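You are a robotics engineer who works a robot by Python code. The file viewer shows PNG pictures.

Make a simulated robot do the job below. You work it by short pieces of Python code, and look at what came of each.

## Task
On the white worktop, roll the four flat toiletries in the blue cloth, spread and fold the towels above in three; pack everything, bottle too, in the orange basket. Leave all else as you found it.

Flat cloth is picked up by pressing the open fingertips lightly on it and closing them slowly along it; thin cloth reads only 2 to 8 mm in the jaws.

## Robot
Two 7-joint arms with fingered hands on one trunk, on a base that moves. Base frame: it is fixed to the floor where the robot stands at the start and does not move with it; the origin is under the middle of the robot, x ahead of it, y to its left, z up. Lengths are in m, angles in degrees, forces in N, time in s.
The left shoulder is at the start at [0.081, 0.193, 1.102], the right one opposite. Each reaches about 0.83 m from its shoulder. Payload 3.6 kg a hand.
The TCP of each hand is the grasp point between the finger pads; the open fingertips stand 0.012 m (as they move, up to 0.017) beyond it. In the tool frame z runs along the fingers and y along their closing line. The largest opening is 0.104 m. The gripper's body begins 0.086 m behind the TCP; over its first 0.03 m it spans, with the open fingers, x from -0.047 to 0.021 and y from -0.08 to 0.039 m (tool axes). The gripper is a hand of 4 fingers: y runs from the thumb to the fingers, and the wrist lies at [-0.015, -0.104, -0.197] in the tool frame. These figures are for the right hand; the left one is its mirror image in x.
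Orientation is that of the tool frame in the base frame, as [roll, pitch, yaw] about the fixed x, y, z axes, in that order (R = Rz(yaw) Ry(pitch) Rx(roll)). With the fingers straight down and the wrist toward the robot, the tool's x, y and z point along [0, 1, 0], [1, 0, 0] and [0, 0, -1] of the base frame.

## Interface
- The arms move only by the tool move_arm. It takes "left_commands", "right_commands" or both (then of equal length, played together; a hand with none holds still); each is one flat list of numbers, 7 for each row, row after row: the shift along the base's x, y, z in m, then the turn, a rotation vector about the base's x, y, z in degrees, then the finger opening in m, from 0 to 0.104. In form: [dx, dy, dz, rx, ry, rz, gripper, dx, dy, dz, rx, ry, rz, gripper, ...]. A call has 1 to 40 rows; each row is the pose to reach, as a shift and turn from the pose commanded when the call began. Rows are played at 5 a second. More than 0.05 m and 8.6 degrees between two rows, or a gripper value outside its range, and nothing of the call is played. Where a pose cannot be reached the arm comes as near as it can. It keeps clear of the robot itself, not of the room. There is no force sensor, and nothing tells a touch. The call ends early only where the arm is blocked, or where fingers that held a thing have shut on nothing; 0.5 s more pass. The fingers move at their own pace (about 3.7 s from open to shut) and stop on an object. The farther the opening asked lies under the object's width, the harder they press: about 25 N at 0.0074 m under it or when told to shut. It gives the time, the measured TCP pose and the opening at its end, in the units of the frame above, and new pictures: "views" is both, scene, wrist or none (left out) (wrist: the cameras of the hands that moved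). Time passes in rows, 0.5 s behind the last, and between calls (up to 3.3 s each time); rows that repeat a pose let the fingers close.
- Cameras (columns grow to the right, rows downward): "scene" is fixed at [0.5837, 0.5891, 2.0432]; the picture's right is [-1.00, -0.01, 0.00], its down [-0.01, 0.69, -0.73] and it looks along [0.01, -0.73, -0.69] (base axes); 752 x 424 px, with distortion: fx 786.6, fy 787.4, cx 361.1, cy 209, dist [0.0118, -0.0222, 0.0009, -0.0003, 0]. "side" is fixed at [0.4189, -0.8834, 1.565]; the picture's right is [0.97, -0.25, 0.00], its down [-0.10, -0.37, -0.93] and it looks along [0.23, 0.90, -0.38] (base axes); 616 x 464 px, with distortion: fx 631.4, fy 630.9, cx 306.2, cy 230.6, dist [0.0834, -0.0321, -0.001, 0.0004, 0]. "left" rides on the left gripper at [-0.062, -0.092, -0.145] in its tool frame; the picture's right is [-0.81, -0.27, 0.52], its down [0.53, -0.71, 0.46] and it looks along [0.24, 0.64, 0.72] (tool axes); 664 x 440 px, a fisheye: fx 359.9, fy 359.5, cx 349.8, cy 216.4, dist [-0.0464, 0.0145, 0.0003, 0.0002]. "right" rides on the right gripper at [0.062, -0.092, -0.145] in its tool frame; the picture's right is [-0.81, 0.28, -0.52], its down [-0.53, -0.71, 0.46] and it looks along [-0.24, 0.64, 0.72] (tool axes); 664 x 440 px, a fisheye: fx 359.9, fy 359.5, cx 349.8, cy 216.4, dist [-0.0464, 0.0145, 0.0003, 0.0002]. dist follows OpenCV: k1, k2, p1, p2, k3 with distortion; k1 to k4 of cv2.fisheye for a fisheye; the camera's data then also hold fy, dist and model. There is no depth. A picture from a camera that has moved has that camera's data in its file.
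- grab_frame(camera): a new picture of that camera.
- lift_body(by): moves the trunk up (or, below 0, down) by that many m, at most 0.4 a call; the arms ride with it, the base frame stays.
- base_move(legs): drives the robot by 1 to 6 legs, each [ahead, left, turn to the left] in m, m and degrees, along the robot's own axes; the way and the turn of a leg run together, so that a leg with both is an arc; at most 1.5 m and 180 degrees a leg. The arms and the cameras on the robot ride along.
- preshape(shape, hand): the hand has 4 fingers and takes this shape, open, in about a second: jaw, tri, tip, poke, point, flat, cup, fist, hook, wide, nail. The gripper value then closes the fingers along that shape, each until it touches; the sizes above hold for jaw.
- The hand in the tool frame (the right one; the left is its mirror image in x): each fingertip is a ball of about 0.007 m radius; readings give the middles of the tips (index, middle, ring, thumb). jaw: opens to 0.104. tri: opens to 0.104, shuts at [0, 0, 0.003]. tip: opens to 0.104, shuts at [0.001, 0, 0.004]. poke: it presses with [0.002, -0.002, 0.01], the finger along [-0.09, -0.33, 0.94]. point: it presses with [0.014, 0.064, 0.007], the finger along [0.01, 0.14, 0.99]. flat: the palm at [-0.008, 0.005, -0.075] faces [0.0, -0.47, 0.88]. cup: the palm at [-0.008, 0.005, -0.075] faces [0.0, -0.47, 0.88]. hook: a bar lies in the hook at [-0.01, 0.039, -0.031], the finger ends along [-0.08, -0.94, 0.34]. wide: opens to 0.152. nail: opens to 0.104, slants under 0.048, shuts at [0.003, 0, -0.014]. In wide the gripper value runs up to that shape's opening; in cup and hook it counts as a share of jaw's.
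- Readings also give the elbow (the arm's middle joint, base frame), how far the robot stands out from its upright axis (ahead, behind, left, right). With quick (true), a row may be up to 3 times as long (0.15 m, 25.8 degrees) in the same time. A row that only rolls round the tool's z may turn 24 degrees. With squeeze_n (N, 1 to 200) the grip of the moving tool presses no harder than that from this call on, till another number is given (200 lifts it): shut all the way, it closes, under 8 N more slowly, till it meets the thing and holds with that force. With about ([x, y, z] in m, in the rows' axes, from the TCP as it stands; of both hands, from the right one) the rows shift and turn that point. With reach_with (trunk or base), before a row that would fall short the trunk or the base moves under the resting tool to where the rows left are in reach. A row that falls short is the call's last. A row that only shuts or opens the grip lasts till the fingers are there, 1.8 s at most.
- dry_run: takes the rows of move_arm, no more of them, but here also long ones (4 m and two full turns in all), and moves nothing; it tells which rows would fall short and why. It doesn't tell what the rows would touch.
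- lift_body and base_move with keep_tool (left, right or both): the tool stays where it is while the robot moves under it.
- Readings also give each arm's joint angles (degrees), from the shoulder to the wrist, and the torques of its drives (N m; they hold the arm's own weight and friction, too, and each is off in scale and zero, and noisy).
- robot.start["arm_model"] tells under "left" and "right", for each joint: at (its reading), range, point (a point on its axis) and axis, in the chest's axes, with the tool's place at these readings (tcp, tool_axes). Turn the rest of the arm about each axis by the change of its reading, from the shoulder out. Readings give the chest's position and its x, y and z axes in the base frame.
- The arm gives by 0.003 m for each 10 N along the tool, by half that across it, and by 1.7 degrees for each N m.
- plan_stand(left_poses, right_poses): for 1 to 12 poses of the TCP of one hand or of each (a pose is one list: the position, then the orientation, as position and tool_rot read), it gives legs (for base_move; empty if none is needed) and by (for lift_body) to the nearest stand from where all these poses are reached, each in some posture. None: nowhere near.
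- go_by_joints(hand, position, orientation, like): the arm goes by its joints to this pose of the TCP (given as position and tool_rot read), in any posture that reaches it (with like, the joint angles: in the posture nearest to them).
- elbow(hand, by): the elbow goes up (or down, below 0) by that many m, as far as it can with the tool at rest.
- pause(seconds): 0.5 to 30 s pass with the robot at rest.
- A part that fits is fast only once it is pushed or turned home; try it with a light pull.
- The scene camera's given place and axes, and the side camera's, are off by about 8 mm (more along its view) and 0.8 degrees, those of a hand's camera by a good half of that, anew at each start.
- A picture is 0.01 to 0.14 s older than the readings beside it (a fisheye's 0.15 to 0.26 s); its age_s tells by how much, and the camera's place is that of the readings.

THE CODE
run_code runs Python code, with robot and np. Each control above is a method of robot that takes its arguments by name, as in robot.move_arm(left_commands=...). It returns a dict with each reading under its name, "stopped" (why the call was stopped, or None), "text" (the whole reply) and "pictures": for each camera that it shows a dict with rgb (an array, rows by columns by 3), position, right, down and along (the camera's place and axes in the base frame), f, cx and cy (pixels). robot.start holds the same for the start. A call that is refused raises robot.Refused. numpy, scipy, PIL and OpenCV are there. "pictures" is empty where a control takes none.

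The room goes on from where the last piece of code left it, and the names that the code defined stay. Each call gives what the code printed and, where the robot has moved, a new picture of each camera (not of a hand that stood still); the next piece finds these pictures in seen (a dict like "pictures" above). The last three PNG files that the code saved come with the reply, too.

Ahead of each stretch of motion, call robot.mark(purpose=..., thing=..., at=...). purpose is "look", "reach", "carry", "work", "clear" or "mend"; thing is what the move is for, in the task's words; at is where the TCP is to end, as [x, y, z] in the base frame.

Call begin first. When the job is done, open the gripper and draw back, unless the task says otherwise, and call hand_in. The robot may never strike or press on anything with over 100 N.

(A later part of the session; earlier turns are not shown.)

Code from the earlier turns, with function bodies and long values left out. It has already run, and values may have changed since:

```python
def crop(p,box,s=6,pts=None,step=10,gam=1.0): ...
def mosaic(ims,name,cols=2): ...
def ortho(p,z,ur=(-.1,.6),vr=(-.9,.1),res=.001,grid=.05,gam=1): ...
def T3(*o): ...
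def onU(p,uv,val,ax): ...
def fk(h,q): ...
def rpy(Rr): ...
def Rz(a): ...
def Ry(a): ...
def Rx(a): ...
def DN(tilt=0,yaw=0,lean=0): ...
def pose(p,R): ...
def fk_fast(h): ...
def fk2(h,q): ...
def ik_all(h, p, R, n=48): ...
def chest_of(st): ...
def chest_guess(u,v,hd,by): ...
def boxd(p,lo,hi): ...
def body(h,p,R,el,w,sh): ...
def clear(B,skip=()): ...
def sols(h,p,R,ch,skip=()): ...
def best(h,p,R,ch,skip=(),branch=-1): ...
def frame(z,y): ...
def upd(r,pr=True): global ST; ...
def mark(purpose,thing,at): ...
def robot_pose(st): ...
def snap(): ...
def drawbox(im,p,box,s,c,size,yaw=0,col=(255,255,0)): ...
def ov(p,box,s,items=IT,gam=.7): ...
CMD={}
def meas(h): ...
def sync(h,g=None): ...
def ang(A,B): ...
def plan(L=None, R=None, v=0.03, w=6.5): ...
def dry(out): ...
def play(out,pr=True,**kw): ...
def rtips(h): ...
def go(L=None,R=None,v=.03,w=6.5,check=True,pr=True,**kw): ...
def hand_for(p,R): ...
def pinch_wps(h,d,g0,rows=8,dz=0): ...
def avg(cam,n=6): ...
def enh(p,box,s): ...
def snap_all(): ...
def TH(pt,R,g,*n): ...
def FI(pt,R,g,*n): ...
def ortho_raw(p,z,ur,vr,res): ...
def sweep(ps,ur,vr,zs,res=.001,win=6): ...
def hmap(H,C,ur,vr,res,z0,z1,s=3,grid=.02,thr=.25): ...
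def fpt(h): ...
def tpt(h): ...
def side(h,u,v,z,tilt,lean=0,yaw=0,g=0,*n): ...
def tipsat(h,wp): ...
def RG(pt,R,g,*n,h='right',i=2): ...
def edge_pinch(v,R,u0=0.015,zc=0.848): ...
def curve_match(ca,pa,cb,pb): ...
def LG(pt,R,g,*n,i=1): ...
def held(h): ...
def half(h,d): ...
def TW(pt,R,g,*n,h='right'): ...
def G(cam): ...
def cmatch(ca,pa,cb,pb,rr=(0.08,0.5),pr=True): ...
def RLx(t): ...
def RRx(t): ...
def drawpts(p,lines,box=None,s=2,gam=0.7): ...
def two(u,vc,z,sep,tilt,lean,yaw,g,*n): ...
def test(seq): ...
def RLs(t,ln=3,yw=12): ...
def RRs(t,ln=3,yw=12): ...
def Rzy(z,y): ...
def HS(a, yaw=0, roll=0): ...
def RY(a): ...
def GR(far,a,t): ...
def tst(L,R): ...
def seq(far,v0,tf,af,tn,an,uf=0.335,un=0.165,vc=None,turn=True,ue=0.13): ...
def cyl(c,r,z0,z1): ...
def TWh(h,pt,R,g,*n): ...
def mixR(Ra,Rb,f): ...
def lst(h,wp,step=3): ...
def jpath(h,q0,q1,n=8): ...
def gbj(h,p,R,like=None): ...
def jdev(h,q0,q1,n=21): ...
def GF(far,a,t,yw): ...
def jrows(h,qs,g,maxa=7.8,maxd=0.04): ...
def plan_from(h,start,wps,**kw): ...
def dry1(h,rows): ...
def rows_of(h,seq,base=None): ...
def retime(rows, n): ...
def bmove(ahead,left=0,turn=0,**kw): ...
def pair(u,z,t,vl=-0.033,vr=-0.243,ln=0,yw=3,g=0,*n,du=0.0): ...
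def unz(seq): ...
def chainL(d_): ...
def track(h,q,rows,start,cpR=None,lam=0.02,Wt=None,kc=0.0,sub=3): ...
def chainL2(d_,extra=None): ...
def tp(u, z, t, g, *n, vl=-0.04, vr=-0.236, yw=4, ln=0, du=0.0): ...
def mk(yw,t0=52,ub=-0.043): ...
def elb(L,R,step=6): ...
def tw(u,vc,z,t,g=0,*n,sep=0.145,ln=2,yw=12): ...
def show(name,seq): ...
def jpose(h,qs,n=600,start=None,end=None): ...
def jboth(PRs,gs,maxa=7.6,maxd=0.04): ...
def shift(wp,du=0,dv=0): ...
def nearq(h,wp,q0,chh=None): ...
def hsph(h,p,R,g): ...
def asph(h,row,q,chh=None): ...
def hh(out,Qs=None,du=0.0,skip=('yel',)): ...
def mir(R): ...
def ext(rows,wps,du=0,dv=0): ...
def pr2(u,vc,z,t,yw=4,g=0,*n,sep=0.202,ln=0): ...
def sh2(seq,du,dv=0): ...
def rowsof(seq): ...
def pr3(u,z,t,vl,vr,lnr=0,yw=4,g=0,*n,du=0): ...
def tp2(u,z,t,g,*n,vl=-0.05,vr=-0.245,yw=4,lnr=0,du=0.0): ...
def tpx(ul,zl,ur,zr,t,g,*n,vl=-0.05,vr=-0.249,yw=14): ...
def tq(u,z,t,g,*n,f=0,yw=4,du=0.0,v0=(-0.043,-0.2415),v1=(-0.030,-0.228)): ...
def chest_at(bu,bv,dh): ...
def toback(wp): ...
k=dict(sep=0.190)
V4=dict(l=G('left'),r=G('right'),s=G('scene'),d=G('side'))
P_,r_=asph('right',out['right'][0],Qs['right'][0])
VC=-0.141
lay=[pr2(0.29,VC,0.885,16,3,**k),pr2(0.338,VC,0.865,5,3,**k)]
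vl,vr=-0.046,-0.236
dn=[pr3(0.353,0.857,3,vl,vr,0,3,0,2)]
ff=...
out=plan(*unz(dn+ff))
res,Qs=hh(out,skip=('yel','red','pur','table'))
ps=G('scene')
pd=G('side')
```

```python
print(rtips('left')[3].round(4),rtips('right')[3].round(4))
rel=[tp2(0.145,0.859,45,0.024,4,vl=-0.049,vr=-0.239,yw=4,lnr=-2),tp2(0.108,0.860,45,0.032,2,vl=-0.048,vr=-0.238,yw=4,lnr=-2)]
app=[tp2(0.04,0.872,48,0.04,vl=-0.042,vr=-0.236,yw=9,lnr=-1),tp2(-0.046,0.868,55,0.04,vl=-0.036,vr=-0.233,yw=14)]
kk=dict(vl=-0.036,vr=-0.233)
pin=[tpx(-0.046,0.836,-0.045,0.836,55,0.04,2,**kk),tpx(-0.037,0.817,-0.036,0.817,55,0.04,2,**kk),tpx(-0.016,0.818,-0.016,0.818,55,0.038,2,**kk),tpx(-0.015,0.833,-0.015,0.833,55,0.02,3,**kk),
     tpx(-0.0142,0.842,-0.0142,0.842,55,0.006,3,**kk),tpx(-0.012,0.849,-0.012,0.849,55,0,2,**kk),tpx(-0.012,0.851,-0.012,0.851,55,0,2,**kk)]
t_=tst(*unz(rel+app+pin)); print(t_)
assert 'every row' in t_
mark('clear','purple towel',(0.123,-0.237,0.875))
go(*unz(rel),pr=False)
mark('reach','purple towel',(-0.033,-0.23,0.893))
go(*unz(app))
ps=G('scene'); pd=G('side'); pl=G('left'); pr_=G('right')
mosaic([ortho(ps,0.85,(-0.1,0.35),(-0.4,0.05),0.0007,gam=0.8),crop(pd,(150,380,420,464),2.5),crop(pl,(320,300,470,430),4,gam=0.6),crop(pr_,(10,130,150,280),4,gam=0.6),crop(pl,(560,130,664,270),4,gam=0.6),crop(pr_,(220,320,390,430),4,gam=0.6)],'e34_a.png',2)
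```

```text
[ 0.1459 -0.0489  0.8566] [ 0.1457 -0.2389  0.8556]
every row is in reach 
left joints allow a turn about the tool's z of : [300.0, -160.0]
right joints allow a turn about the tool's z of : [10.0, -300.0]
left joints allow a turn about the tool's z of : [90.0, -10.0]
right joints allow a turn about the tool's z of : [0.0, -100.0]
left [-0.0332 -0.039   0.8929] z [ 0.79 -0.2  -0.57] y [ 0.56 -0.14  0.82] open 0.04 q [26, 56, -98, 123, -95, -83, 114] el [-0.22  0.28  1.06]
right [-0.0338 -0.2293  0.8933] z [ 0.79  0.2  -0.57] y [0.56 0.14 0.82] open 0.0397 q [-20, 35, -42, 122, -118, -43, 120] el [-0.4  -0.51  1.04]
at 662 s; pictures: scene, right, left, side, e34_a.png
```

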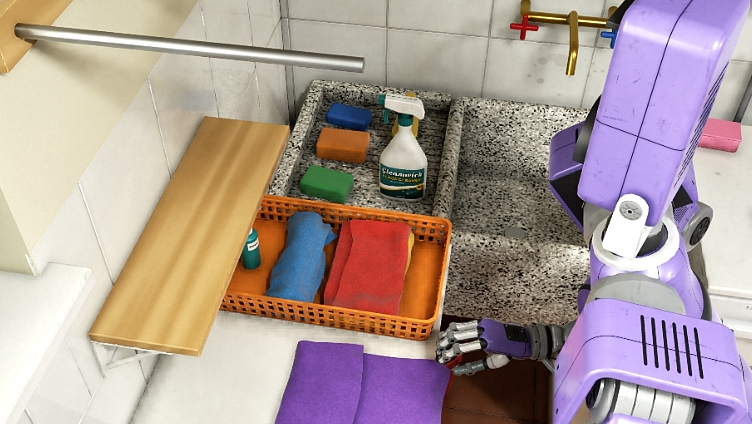

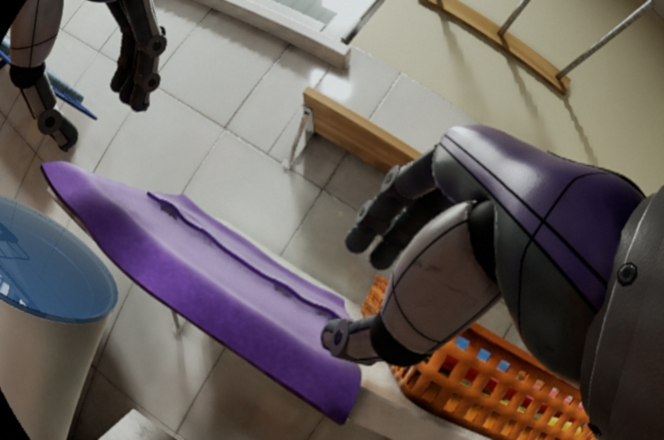

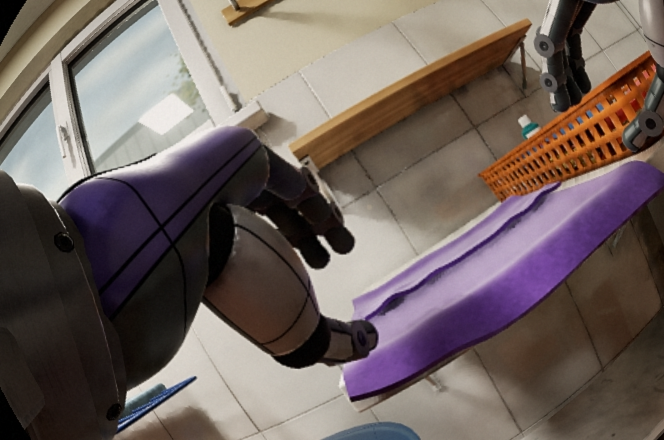

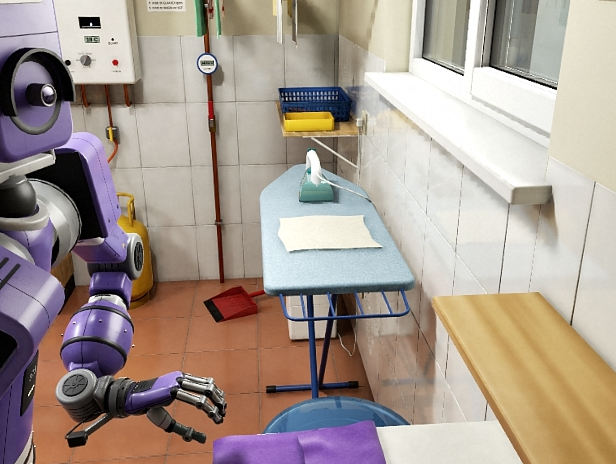

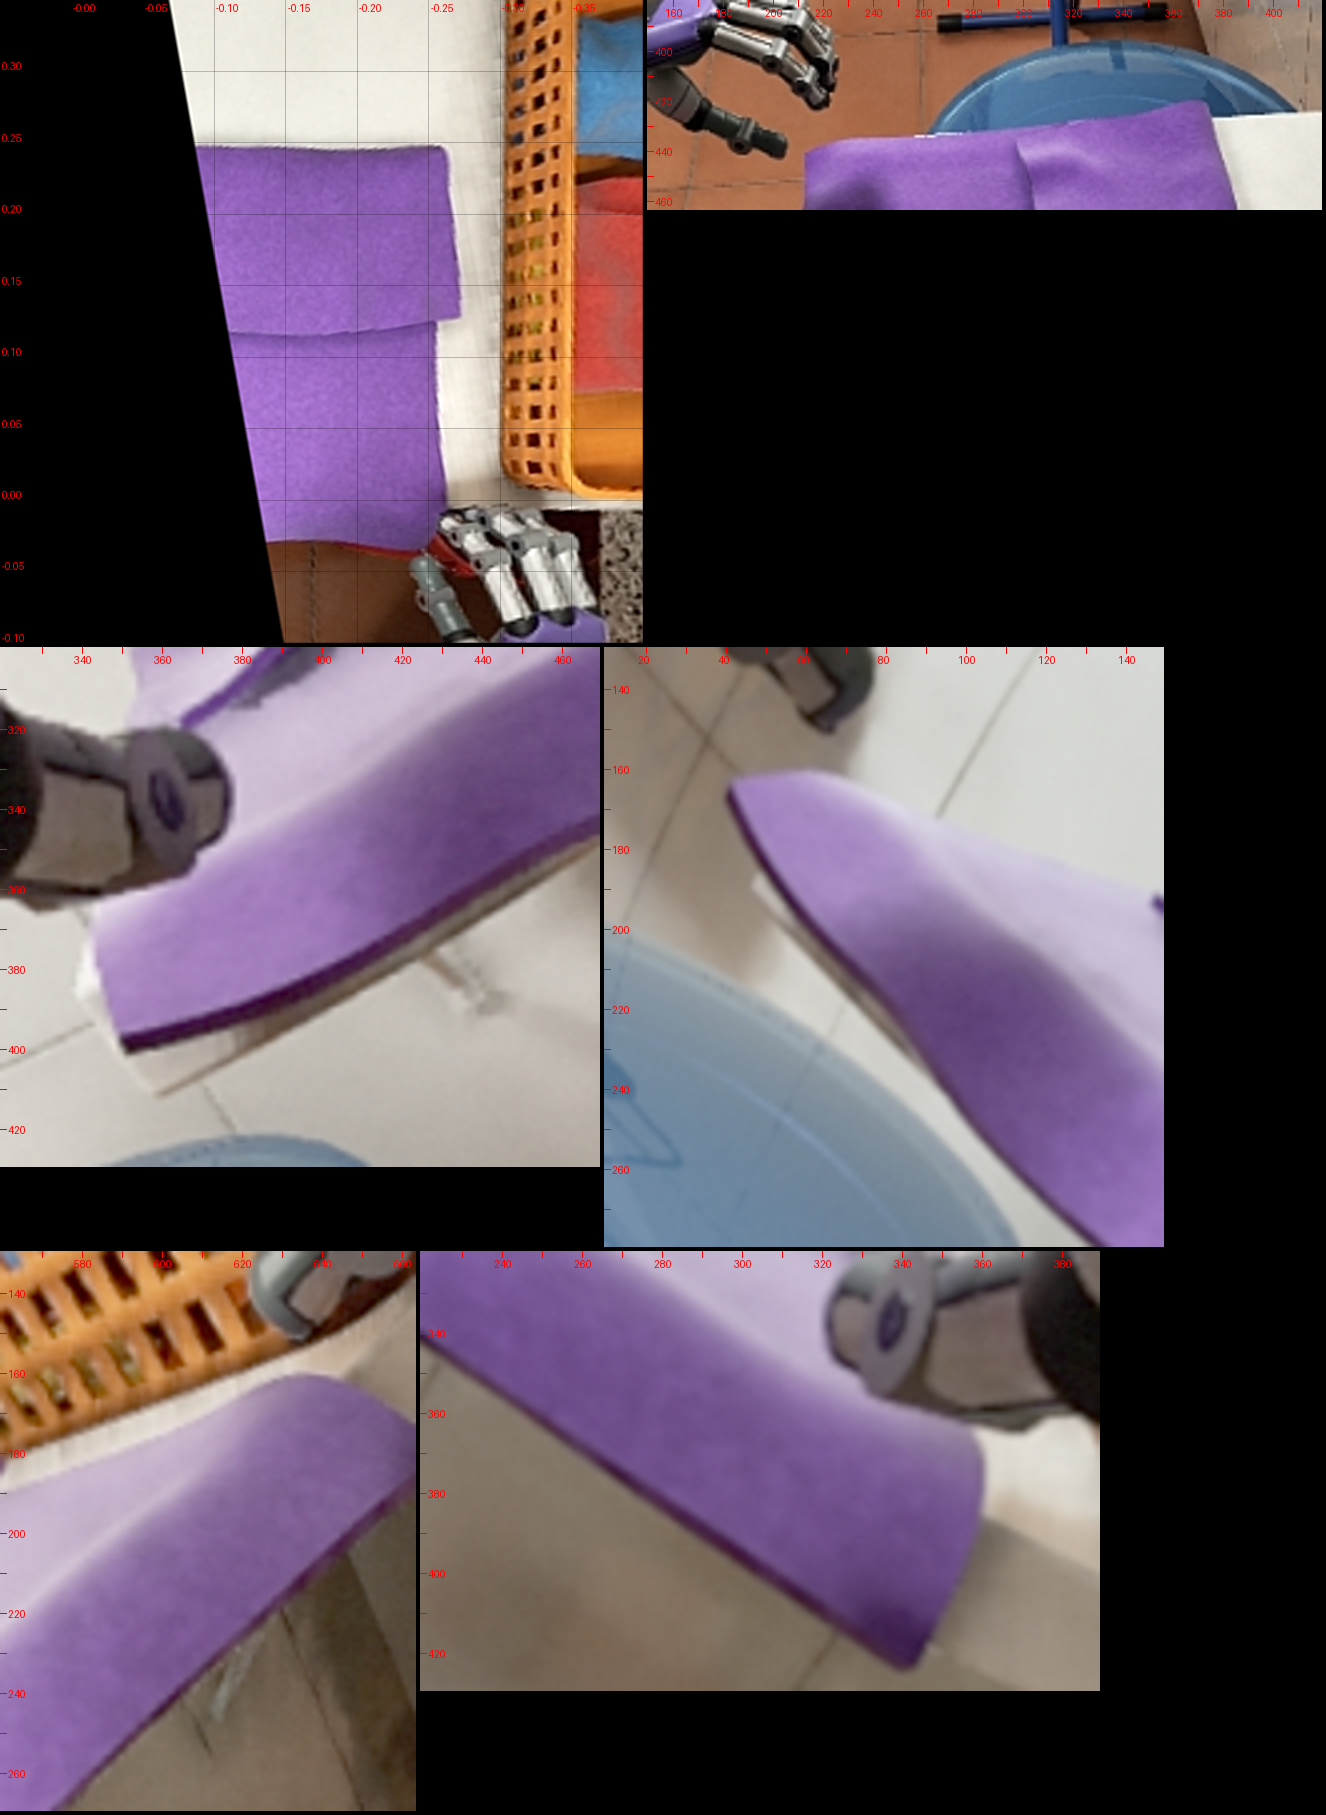

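```python
print('L corner',T3((pl,(350.5,399)),(pr_,(41,165))))
for uv in [(380,393),(400,385)]: print(uv,onU(pl,uv,-0.029,0).round(4))
for uv in [(342,423),(310,403),(280,382)]: print(uv,onU(pr_,uv,-0.032,0).round(4))
kk=dict(vl=-0.035,vr=-0.231)
pin=[tpx(-0.046,0.834,-0.048,0.832,55,0.04,2,**kk),tpx(-0.038,0.814,-0.040,0.808,55,0.044,2,**kk),tpx(-0.018,0.816,-0.019,0.811,55,0.042,2,**kk),tpx(-0.017,0.832,-0.019,0.830,55,0.022,3,**kk),
     tpx(-0.016,0.841,-0.019,0.840,55,0.006,3,**kk),tpx(-0.014,0.847,-0.017,0.846,55,0,2,**kk),tpx(-0.014,0.849,-0.017,0.849,55,0,2,**kk)]
mark('reach','purple towel',(-0.014,-0.231,0.857))
go(*unz(pin),squeeze_n=18)
print(held('left'),held('right'))
pl=G('left'); pr_=G('right')
mosaic([crop(pl,(550,50,664,170),4,gam=0.5),crop(pr_,(300,220,420,350),4,gam=0.5),crop(pr_,(50,60,160,180),4,gam=0.5),crop(pl,(290,220,410,350),4,gam=0.5)],'e35_a.png',2)
```

```text
L corner (array([-0.0322, -0.0094,  0.8378]), array([0.0002, 0.0002]))
(380, 393) [-0.029  -0.0239  0.8319]
(400, 385) [-0.029  -0.0354  0.8303]
(342, 423) [-0.032  -0.2648  0.8222]
(310, 403) [-0.032  -0.2434  0.8243]
(280, 382) [-0.032  -0.2237  0.8265]
left joints allow a turn about the tool's z of : [90.0, -70.0]
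right joints allow a turn about the tool's z of : [10.0, -160.0]
left [-0.0115 -0.0358  0.8577] z [ 0.79 -0.2  -0.58] y [ 0.56 -0.14  0.82] open 0.0 q [28, 54, -97, 114, -93, -82, 120] el [-0.21  0.27  1.05]
right [-0.0146 -0.2306  0.8574] z [ 0.79  0.2  -0.57] y [0.56 0.14 0.82] open 0.0 q [-15, 33, -43, 114, -120, -44, 125] el [-0.38 -0.5   1.02]
0.0156 0.0144
at 666 s; pictures: scene, right, left, side, e35_a.png
```

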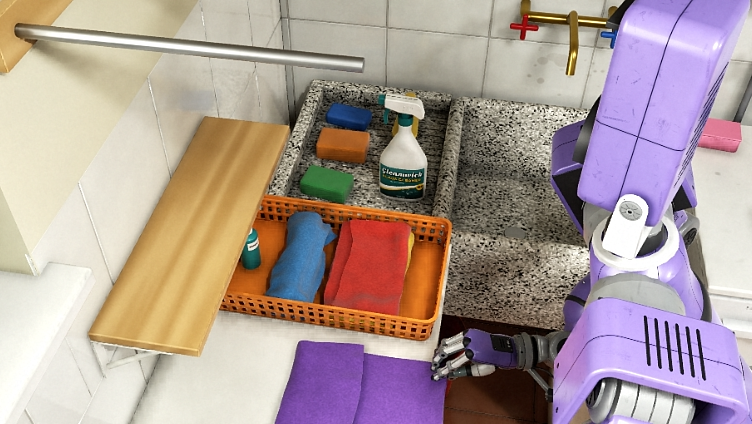

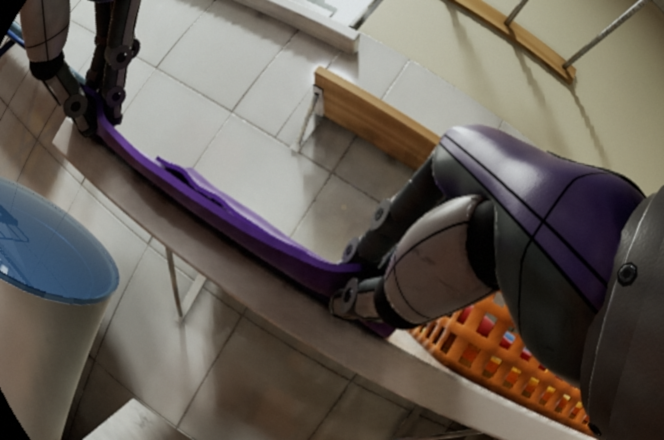

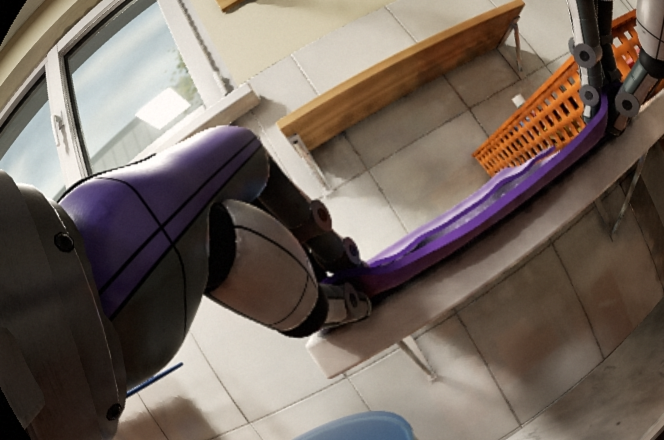

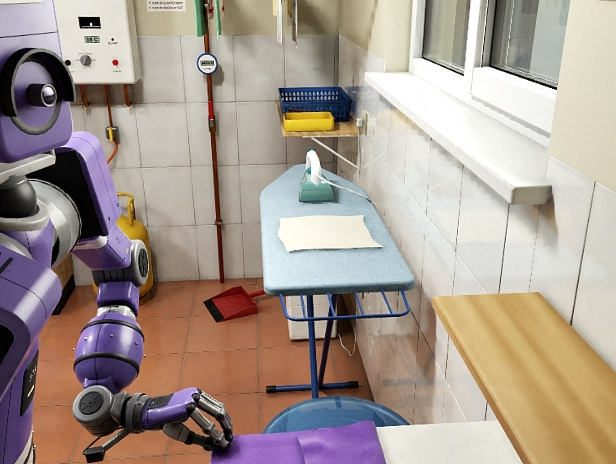

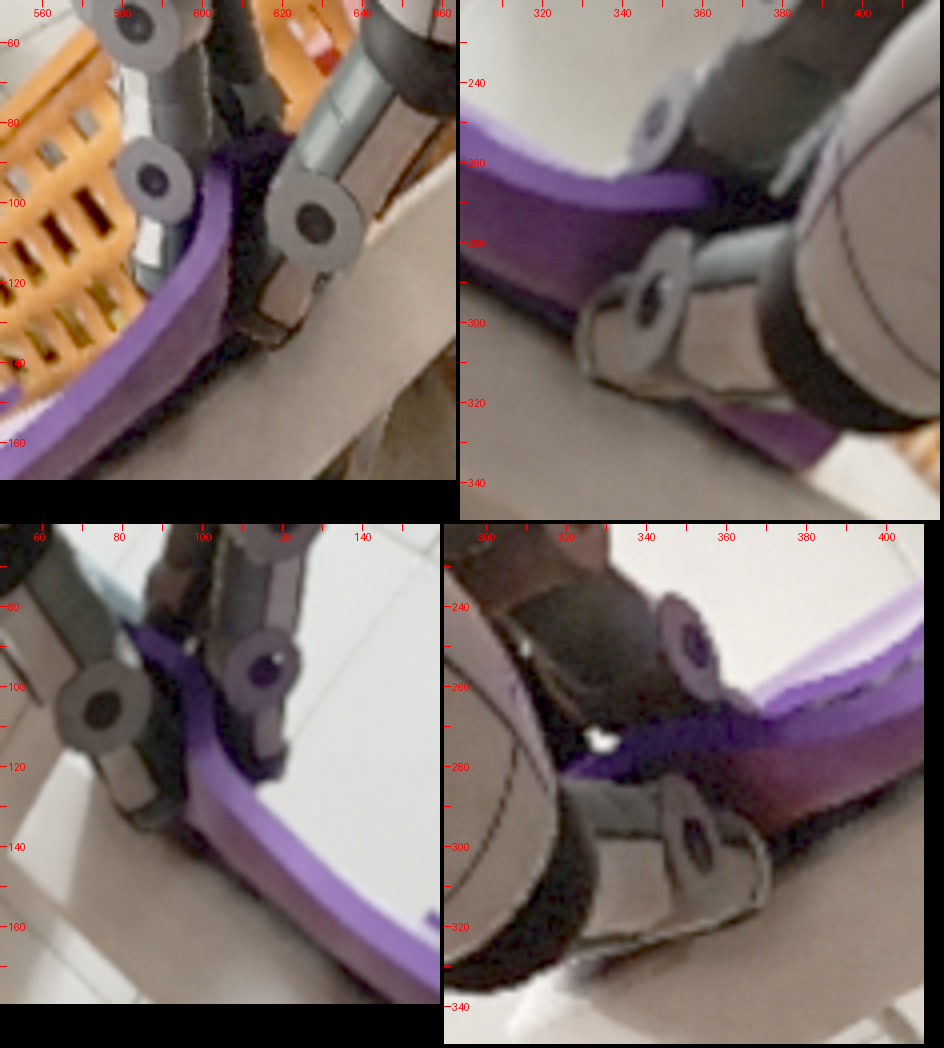

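```python
mark('work','purple towel',(-0.155,-0.233,0.857))
r=bmove(-0.139,-0.005)
print(held('left'),held('right'))
ps=G('scene'); pd=G('side')
mosaic([ortho(ps,0.85,(-0.2,0.25),(-0.4,0.05),0.0007,gam=0.8),crop(pd,(100,380,370,464),2.5)],'e36_a.png',2)
```

```text
left [-0.15   -0.0389  0.8577] z [ 0.8  -0.2  -0.57] y [ 0.56 -0.14  0.82] open 0.0 q [28, 53, -97, 114, -93, -82, 120] el [-0.35  0.26  1.05]
right [-0.1529 -0.2334  0.8576] z [ 0.79  0.2  -0.57] y [0.56 0.14 0.82] open 0.0 q [-15, 33, -43, 113, -120, -44, 125] el [-0.52 -0.5   1.02]
base [-0.43   -0.1605] -10.6
0.0145 0.0089
at 668 s; pictures: scene, right, left, side, e36_a.png
```

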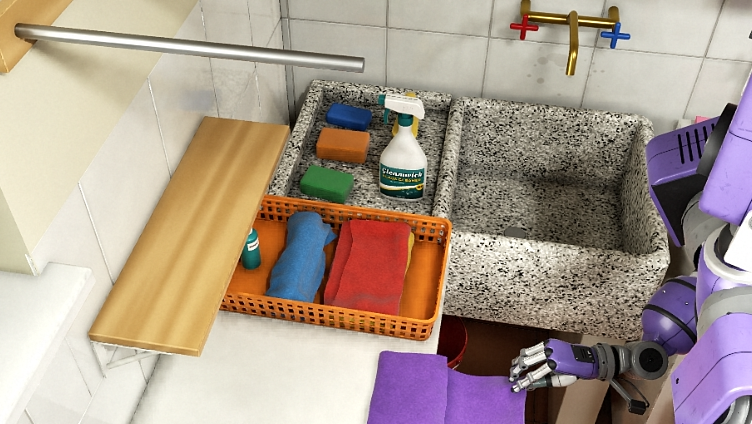

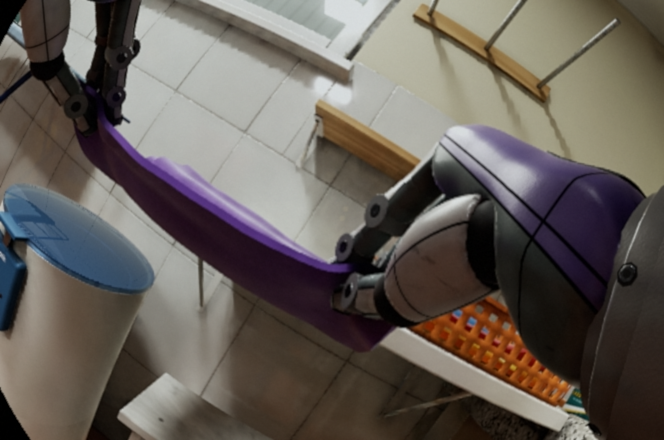

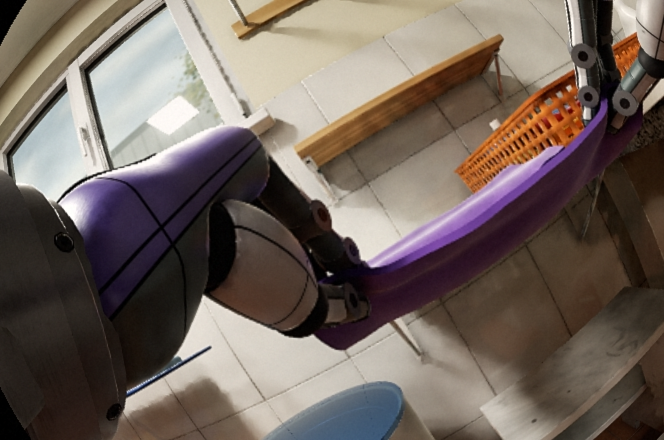

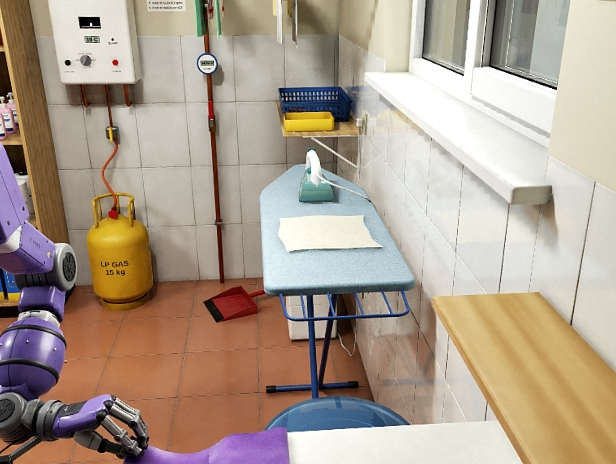

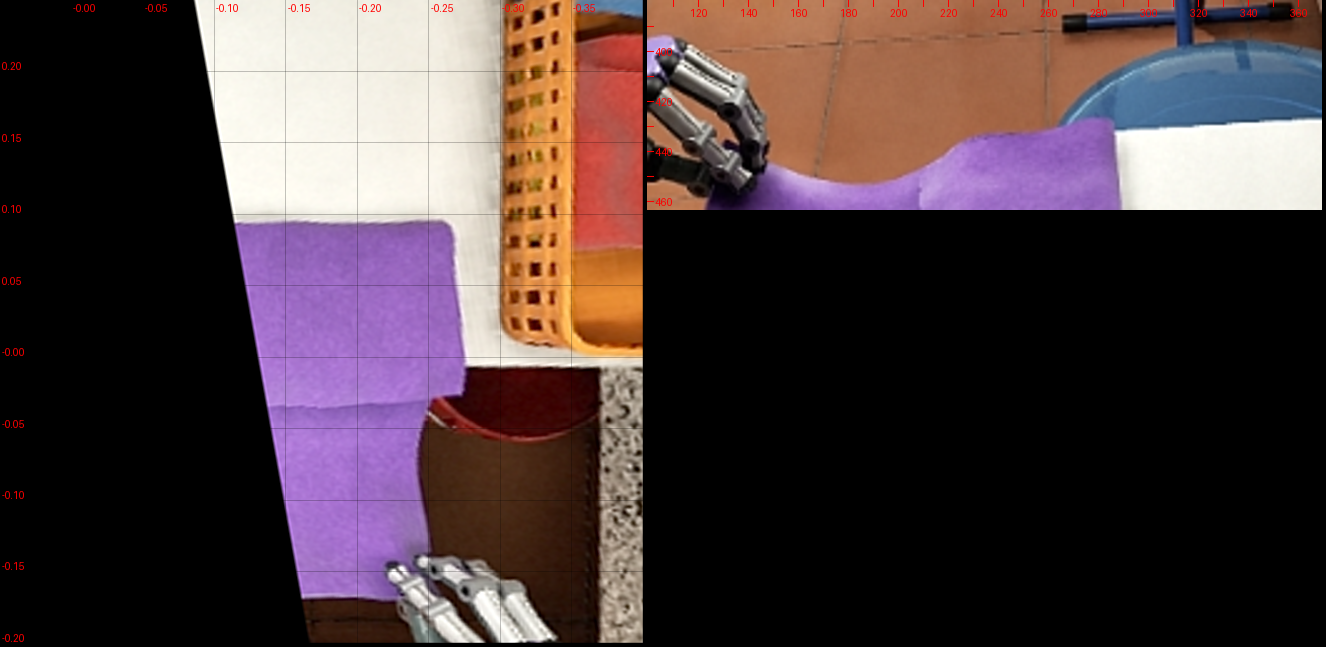

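```python
vv=dict(v0=(-0.039,-0.2335),v1=(-0.041,-0.2355))
fold=[tq(-0.147,0.878,53,0,yw=13,f=0.05,**vv),tq(-0.121,0.918,48,0,yw=11,f=0.2,**vv),tq(-0.082,0.945,40,0,yw=8,f=0.4,**vv),tq(-0.035,0.955,27,0,yw=5,f=0.6,**vv),tq(0.010,0.941,12,0,f=0.8,**vv),tq(0.044,0.907,0,0,f=1,**vv),tq(0.056,0.872,-8,0,2,f=1,du=-0.001,**vv)]
mark('work','purple towel',(0.064,-0.235,0.873))
go(*unz(fold),v=0.025)
print(held('left'),held('right'))
ps=G('scene'); pl=G('left'); pr_=G('right')
mosaic([ortho(pl,0.845,(-0.12,0.18),(-0.33,0.05),0.0006,gam=0.6),ortho(pr_,0.845,(-0.12,0.18),(-0.33,0.05),0.0006,gam=0.6)],'e37_a.png',2)
```

```text
left joints allow a turn about the tool's z of : [140.0, -140.0]
right joints allow a turn about the tool's z of : [70.0, -130.0]
left [ 0.0636 -0.042   0.8733] z [-0.14  0.01 -0.99] y [ 0.99 -0.07 -0.14] open 0.0 q [69, 41, -71, 104, 35, -72, 59] el [-0.18  0.21  1.1 ]
right [ 0.0653 -0.2344  0.8734] z [-0.14 -0.01 -0.99] y [ 0.99  0.07 -0.14] open 0.0 q [44, 13, -33, 100, 10, -89, 30] el [-0.24 -0.41  0.99]
0.0137 0.0084
at 672 s; pictures: scene, right, left, side, e37_a.png
```

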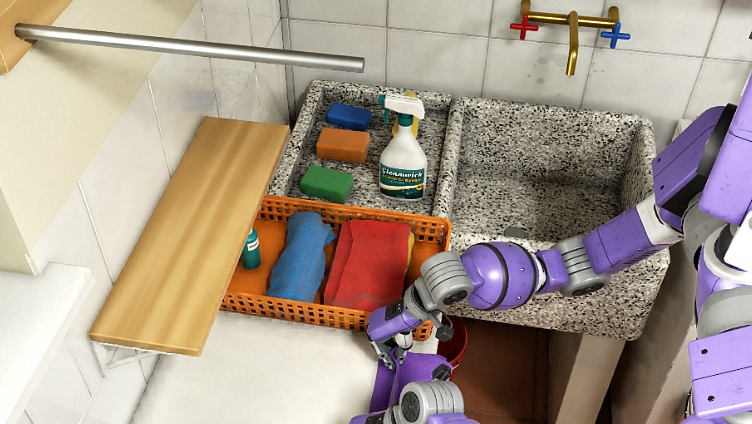

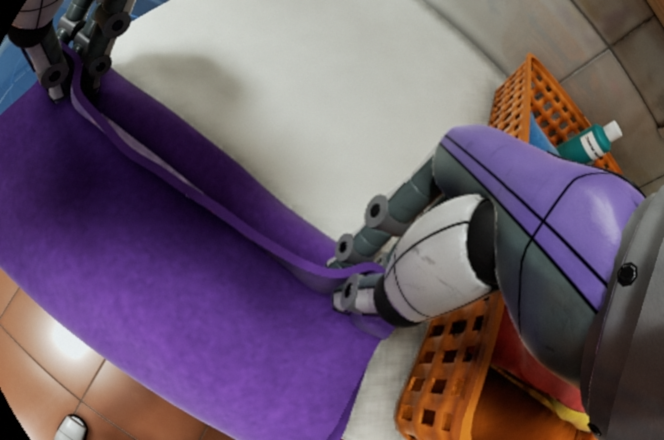

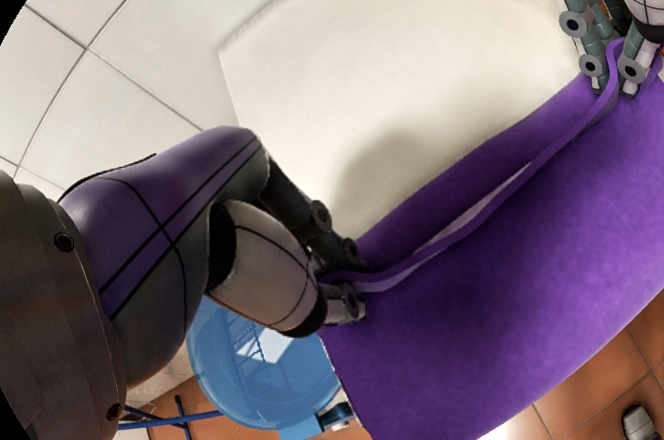

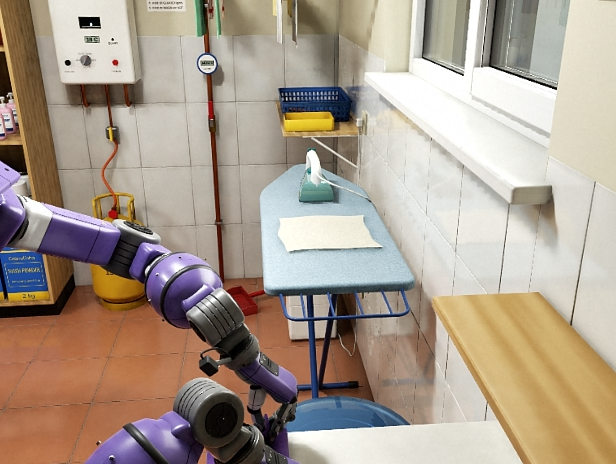

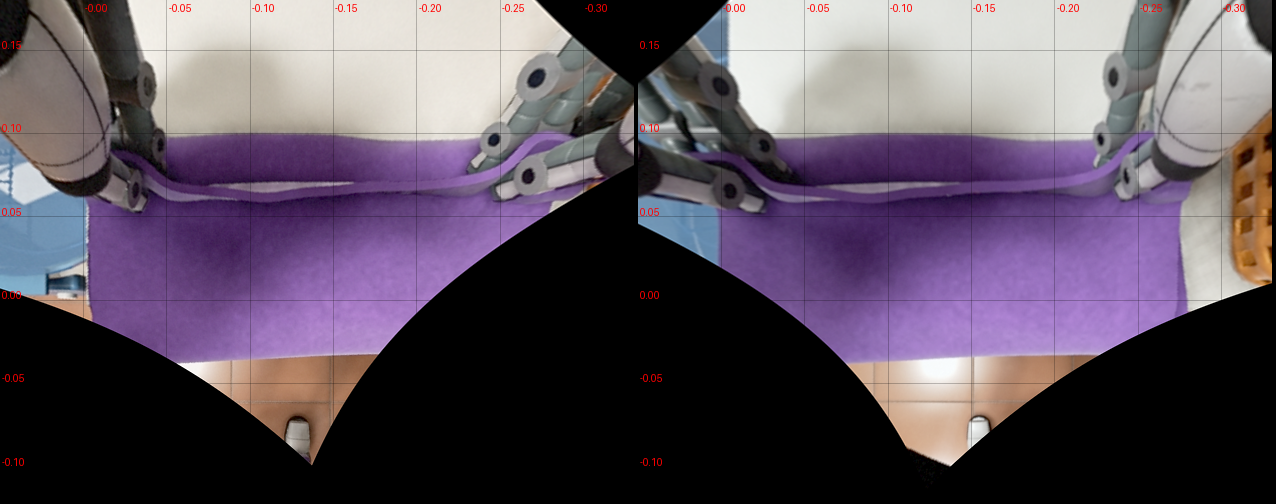

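```python
kw=dict(vl=-0.041,vr=-0.2355)
k2=dict(vl=-0.068,vr=-0.213)
rel=[tp(0.061,0.872,-8,0.018,3,**kw),tp(0.071,0.873,-3,0.036,3,**kw),tp(0.073,0.886,7,0.042,2,**kw)]
app=[tp(0.04,0.908,25,0.05,yw=7,vl=-0.049,vr=-0.229),tp(-0.025,0.898,48,0.056,yw=11,vl=-0.063,vr=-0.217),tp(-0.054,0.868,62,0.056,yw=12,**k2)]
pin=[tp(-0.054,0.835,62,0.056,2,yw=12,**k2),tp(-0.045,0.813,62,0.056,2,yw=12,**k2),tp(-0.017,0.814,62,0.052,2,yw=12,**k2),tp(-0.0155,0.831,62,0.028,4,yw=12,**k2),tp(-0.015,0.839,62,0.012,3,yw=12,**k2),tp(-0.014,0.845,62,0,3,yw=12,**k2),tp(-0.014,0.848,62,0,2,yw=12,**k2)]
car=[tw(-0.002,-0.1405,0.895,58,ln=0.5),tw(0.035,-0.1405,0.965,48),tw(0.085,-0.16,1.04,40),tw(0.15,-0.30,1.07,35),tw(0.197,-0.433,1.045,30)]
t_=tst(*unz(rel+app+pin+car+[tw(0.208,-0.433,0.99,25,sep=0.13,yw=16,ln=3),tw(0.12,-0.433,0.905,20,sep=0.144,yw=10)])); print(t_); assert 'every row' in t_
mark('clear','purple towel',(0.10,-0.235,0.892))
go(*unz(rel),pr=False)
mark('reach','purple towel',(-0.04,-0.21,0.90))
go(*unz(app))
ps=G('scene'); pd=G('side'); pl=G('left'); pr_=G('right')
mosaic([ortho(ps,0.855,(-0.2,0.25),(-0.4,0.05),0.0007,gam=0.8),crop(pd,(150,380,420,464),2.5)],'e38_a.png',2)
```

```text
every row is in reach 
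left joints allow a turn about the tool's z of : [200.0, -130.0]
right joints allow a turn about the tool's z of : [80.0, -160.0]
left joints allow a turn about the tool's z of : [260.0, -150.0]
right joints allow a turn about the tool's z of : [20.0, -270.0]
left [-0.0394 -0.0711  0.9019] z [ 0.86 -0.19 -0.47] y [ 0.46 -0.1   0.88] open 0.0557 q [30, 47, -80, 113, -88, -69, 116] el [-0.33  0.24  1.03]
right [-0.04   -0.2098  0.9011] z [ 0.86  0.18 -0.47] y [0.46 0.1  0.88] open 0.0554 q [-2, 21, -36, 110, -117, -32, 121] el [-0.47 -0.45  0.97]
at 677 s; pictures: scene, right, left, side, e38_a.png
```

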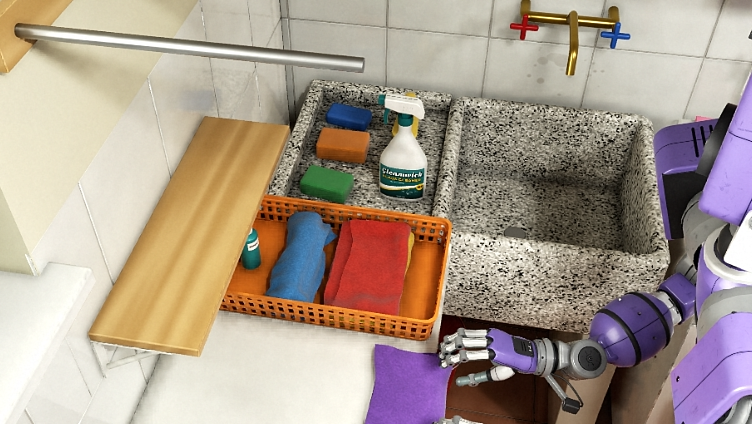

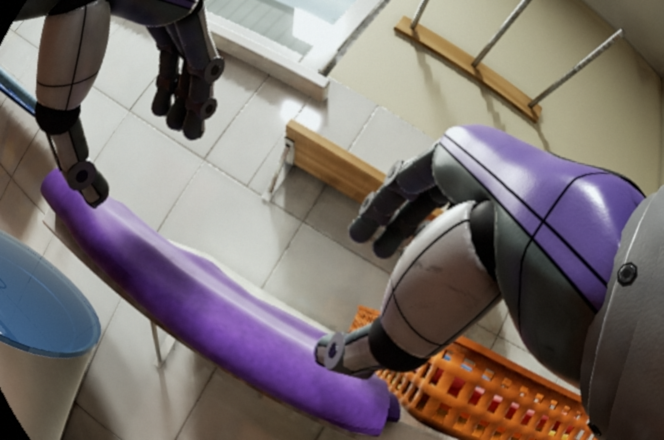

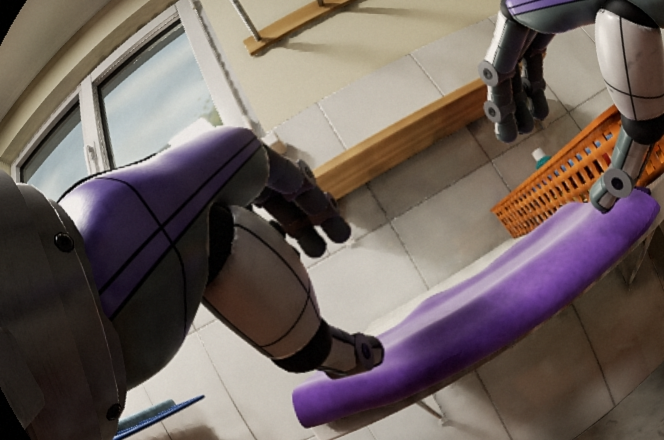

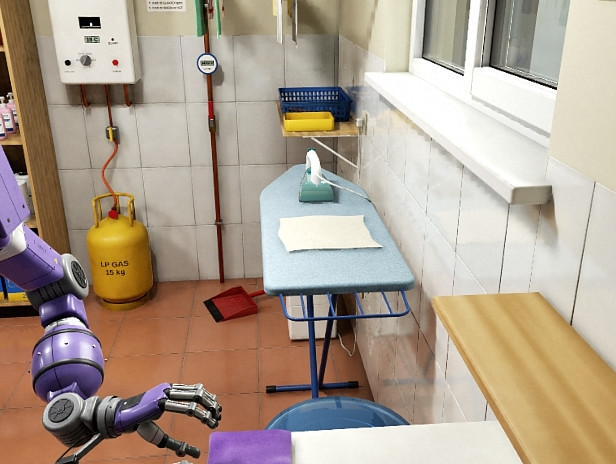

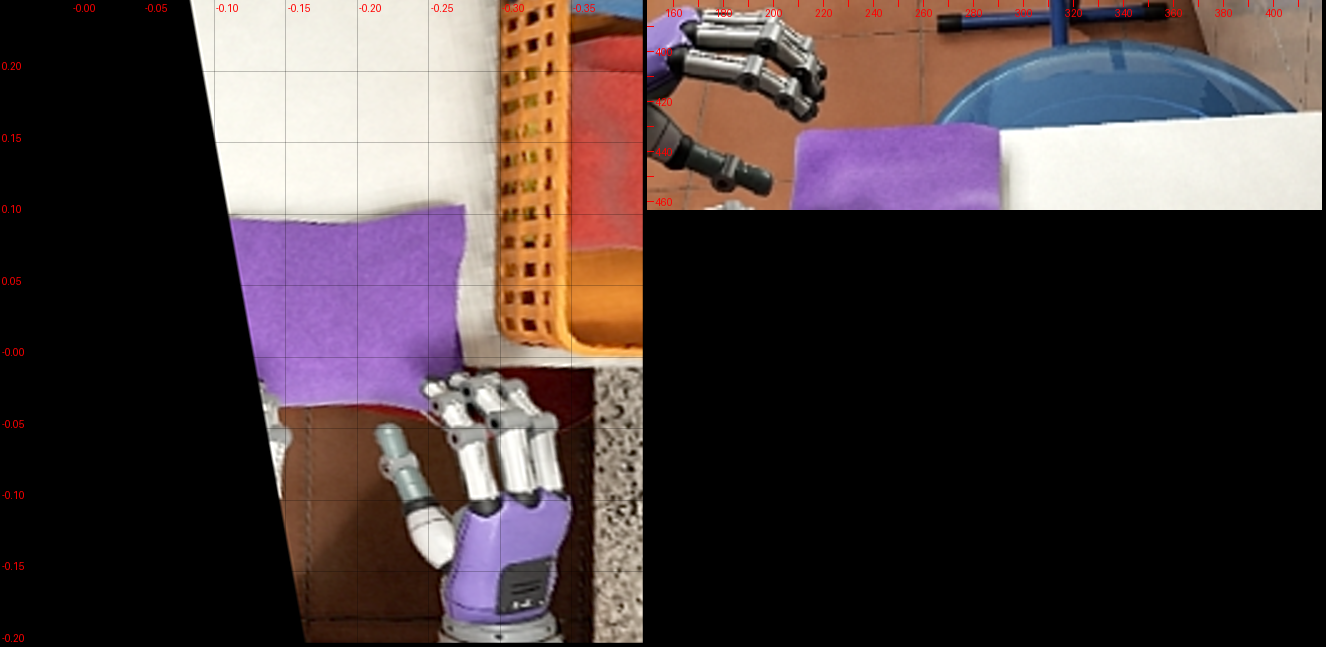

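```python
zs=[]
for c_,uv in [(pr_,(300,410)),(pr_,(250,380)),(pl,(380,404)),(pl,(420,390))]: p=onU(c_,uv,-0.026,0); zs.append(p[2]); print(p.round(4))
zb=min(0.814,min(zs)-0.014); print(zb)
pin=[tp(-0.055,0.833,62,0.056,2,yw=12,**k2),tp(-0.046,zb,62,0.06,2,yw=12,**k2),tp(-0.017,zb+0.001,62,0.058,2,yw=12,**k2),tp(-0.0155,0.831,62,0.03,4,yw=12,**k2),tp(-0.015,0.839,62,0.012,3,yw=12,**k2),tp(-0.014,0.845,62,0,3,yw=12,**k2),tp(-0.014,0.848,62,0,2,yw=12,**k2)]
go(*unz(pin),squeeze_n=18)
print(held('left'),held('right'))
```

```text
[-0.026  -0.2208  0.8243]
[-0.026  -0.1887  0.8259]
[-0.026  -0.0538  0.8345]
[-0.026  -0.0767  0.8312]
0.8102621613367
left joints allow a turn about the tool's z of : [80.0, -150.0]
right joints allow a turn about the tool's z of : [40.0, -270.0]
left [-0.0119 -0.0683  0.8567] z [ 0.86 -0.19 -0.47] y [ 0.46 -0.1   0.88] open 0.007 q [33, 42, -80, 100, -90, -68, 125] el [-0.32  0.22  1.02]
right [-0.0126 -0.2124  0.8565] z [ 0.86  0.18 -0.47] y [0.46 0.1  0.88] open 0.0087 q [6, 21, -40, 97, -121, -38, 130] el [-0.43 -0.45  0.96]
0.0205 0.0199
at 682 s; pictures: scene, right, left, side
```

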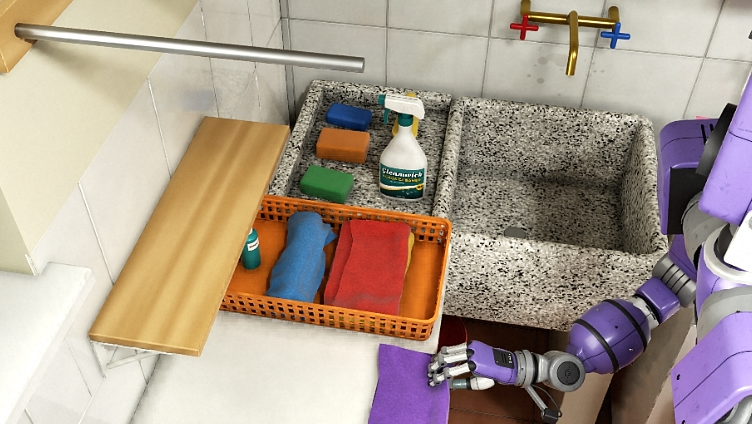

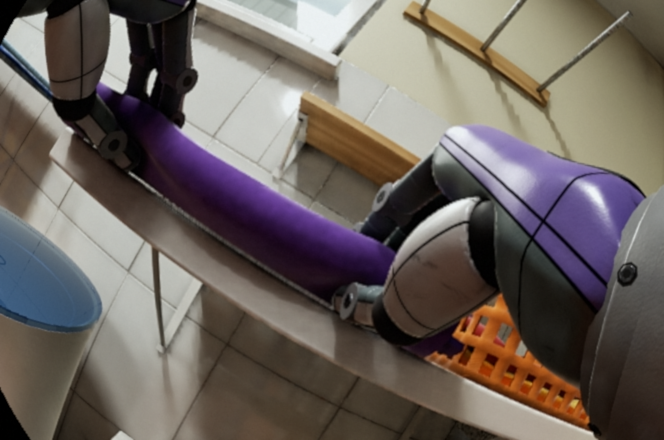

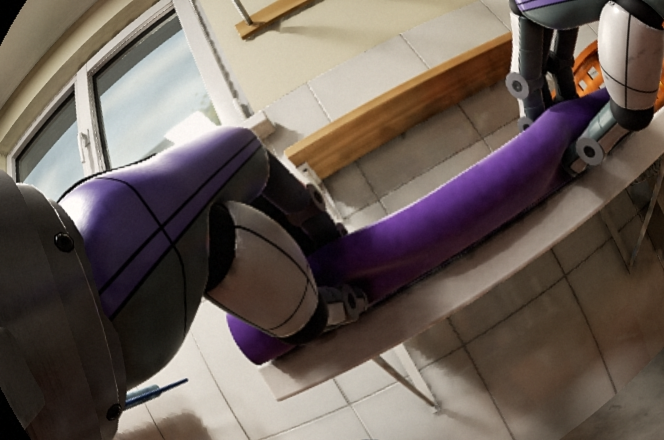

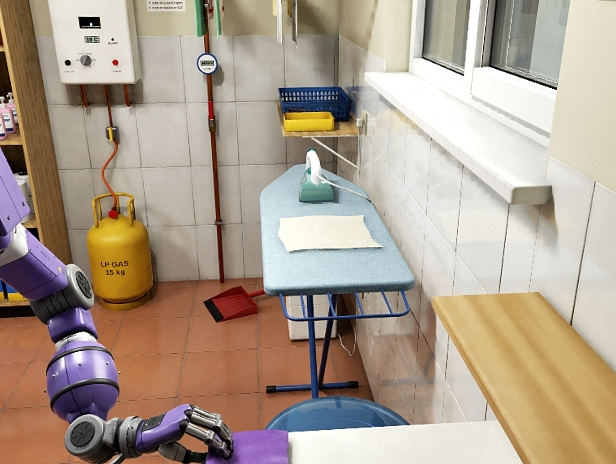

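```python
mark('carry','purple towel',(0.12,-0.506,0.903))
go(*unz(car),v=0.028)
print(held('left'),held('right'))
ps=G('scene'); pd=G('side'); pl=G('left'); pr_=G('right')
mosaic([crop(ps,(230,130,470,350),3,gam=0.7),crop(pl,(300,150,664,440),2,gam=0.5,step=20),crop(pr_,(0,150,400,440),2,gam=0.5,step=20)],'e39_a.png',2)
```

```text
left joints allow a turn about the tool's z of : [50.0, -40.0]
right joints allow a turn about the tool's z of : [110.0, 0.0]
left [ 0.1976 -0.3605  1.0452] z [ 0.48 -0.14 -0.87] y [ 0.85 -0.18  0.5 ] open 0.0061 q [87, -6, -78, 68, 3, -63, 73] el [-0.1  -0.03  1.15]
right [ 0.1969 -0.5053  1.0458] z [ 0.48  0.14 -0.86] y [0.85 0.18 0.5 ] open 0.0023 q [60, 61, -39, 89, 64, -28, 7] el [-0.27 -0.62  1.15]
0.0182 0.0192
at 687 s; pictures: scene, right, left, side, e39_a.png
```

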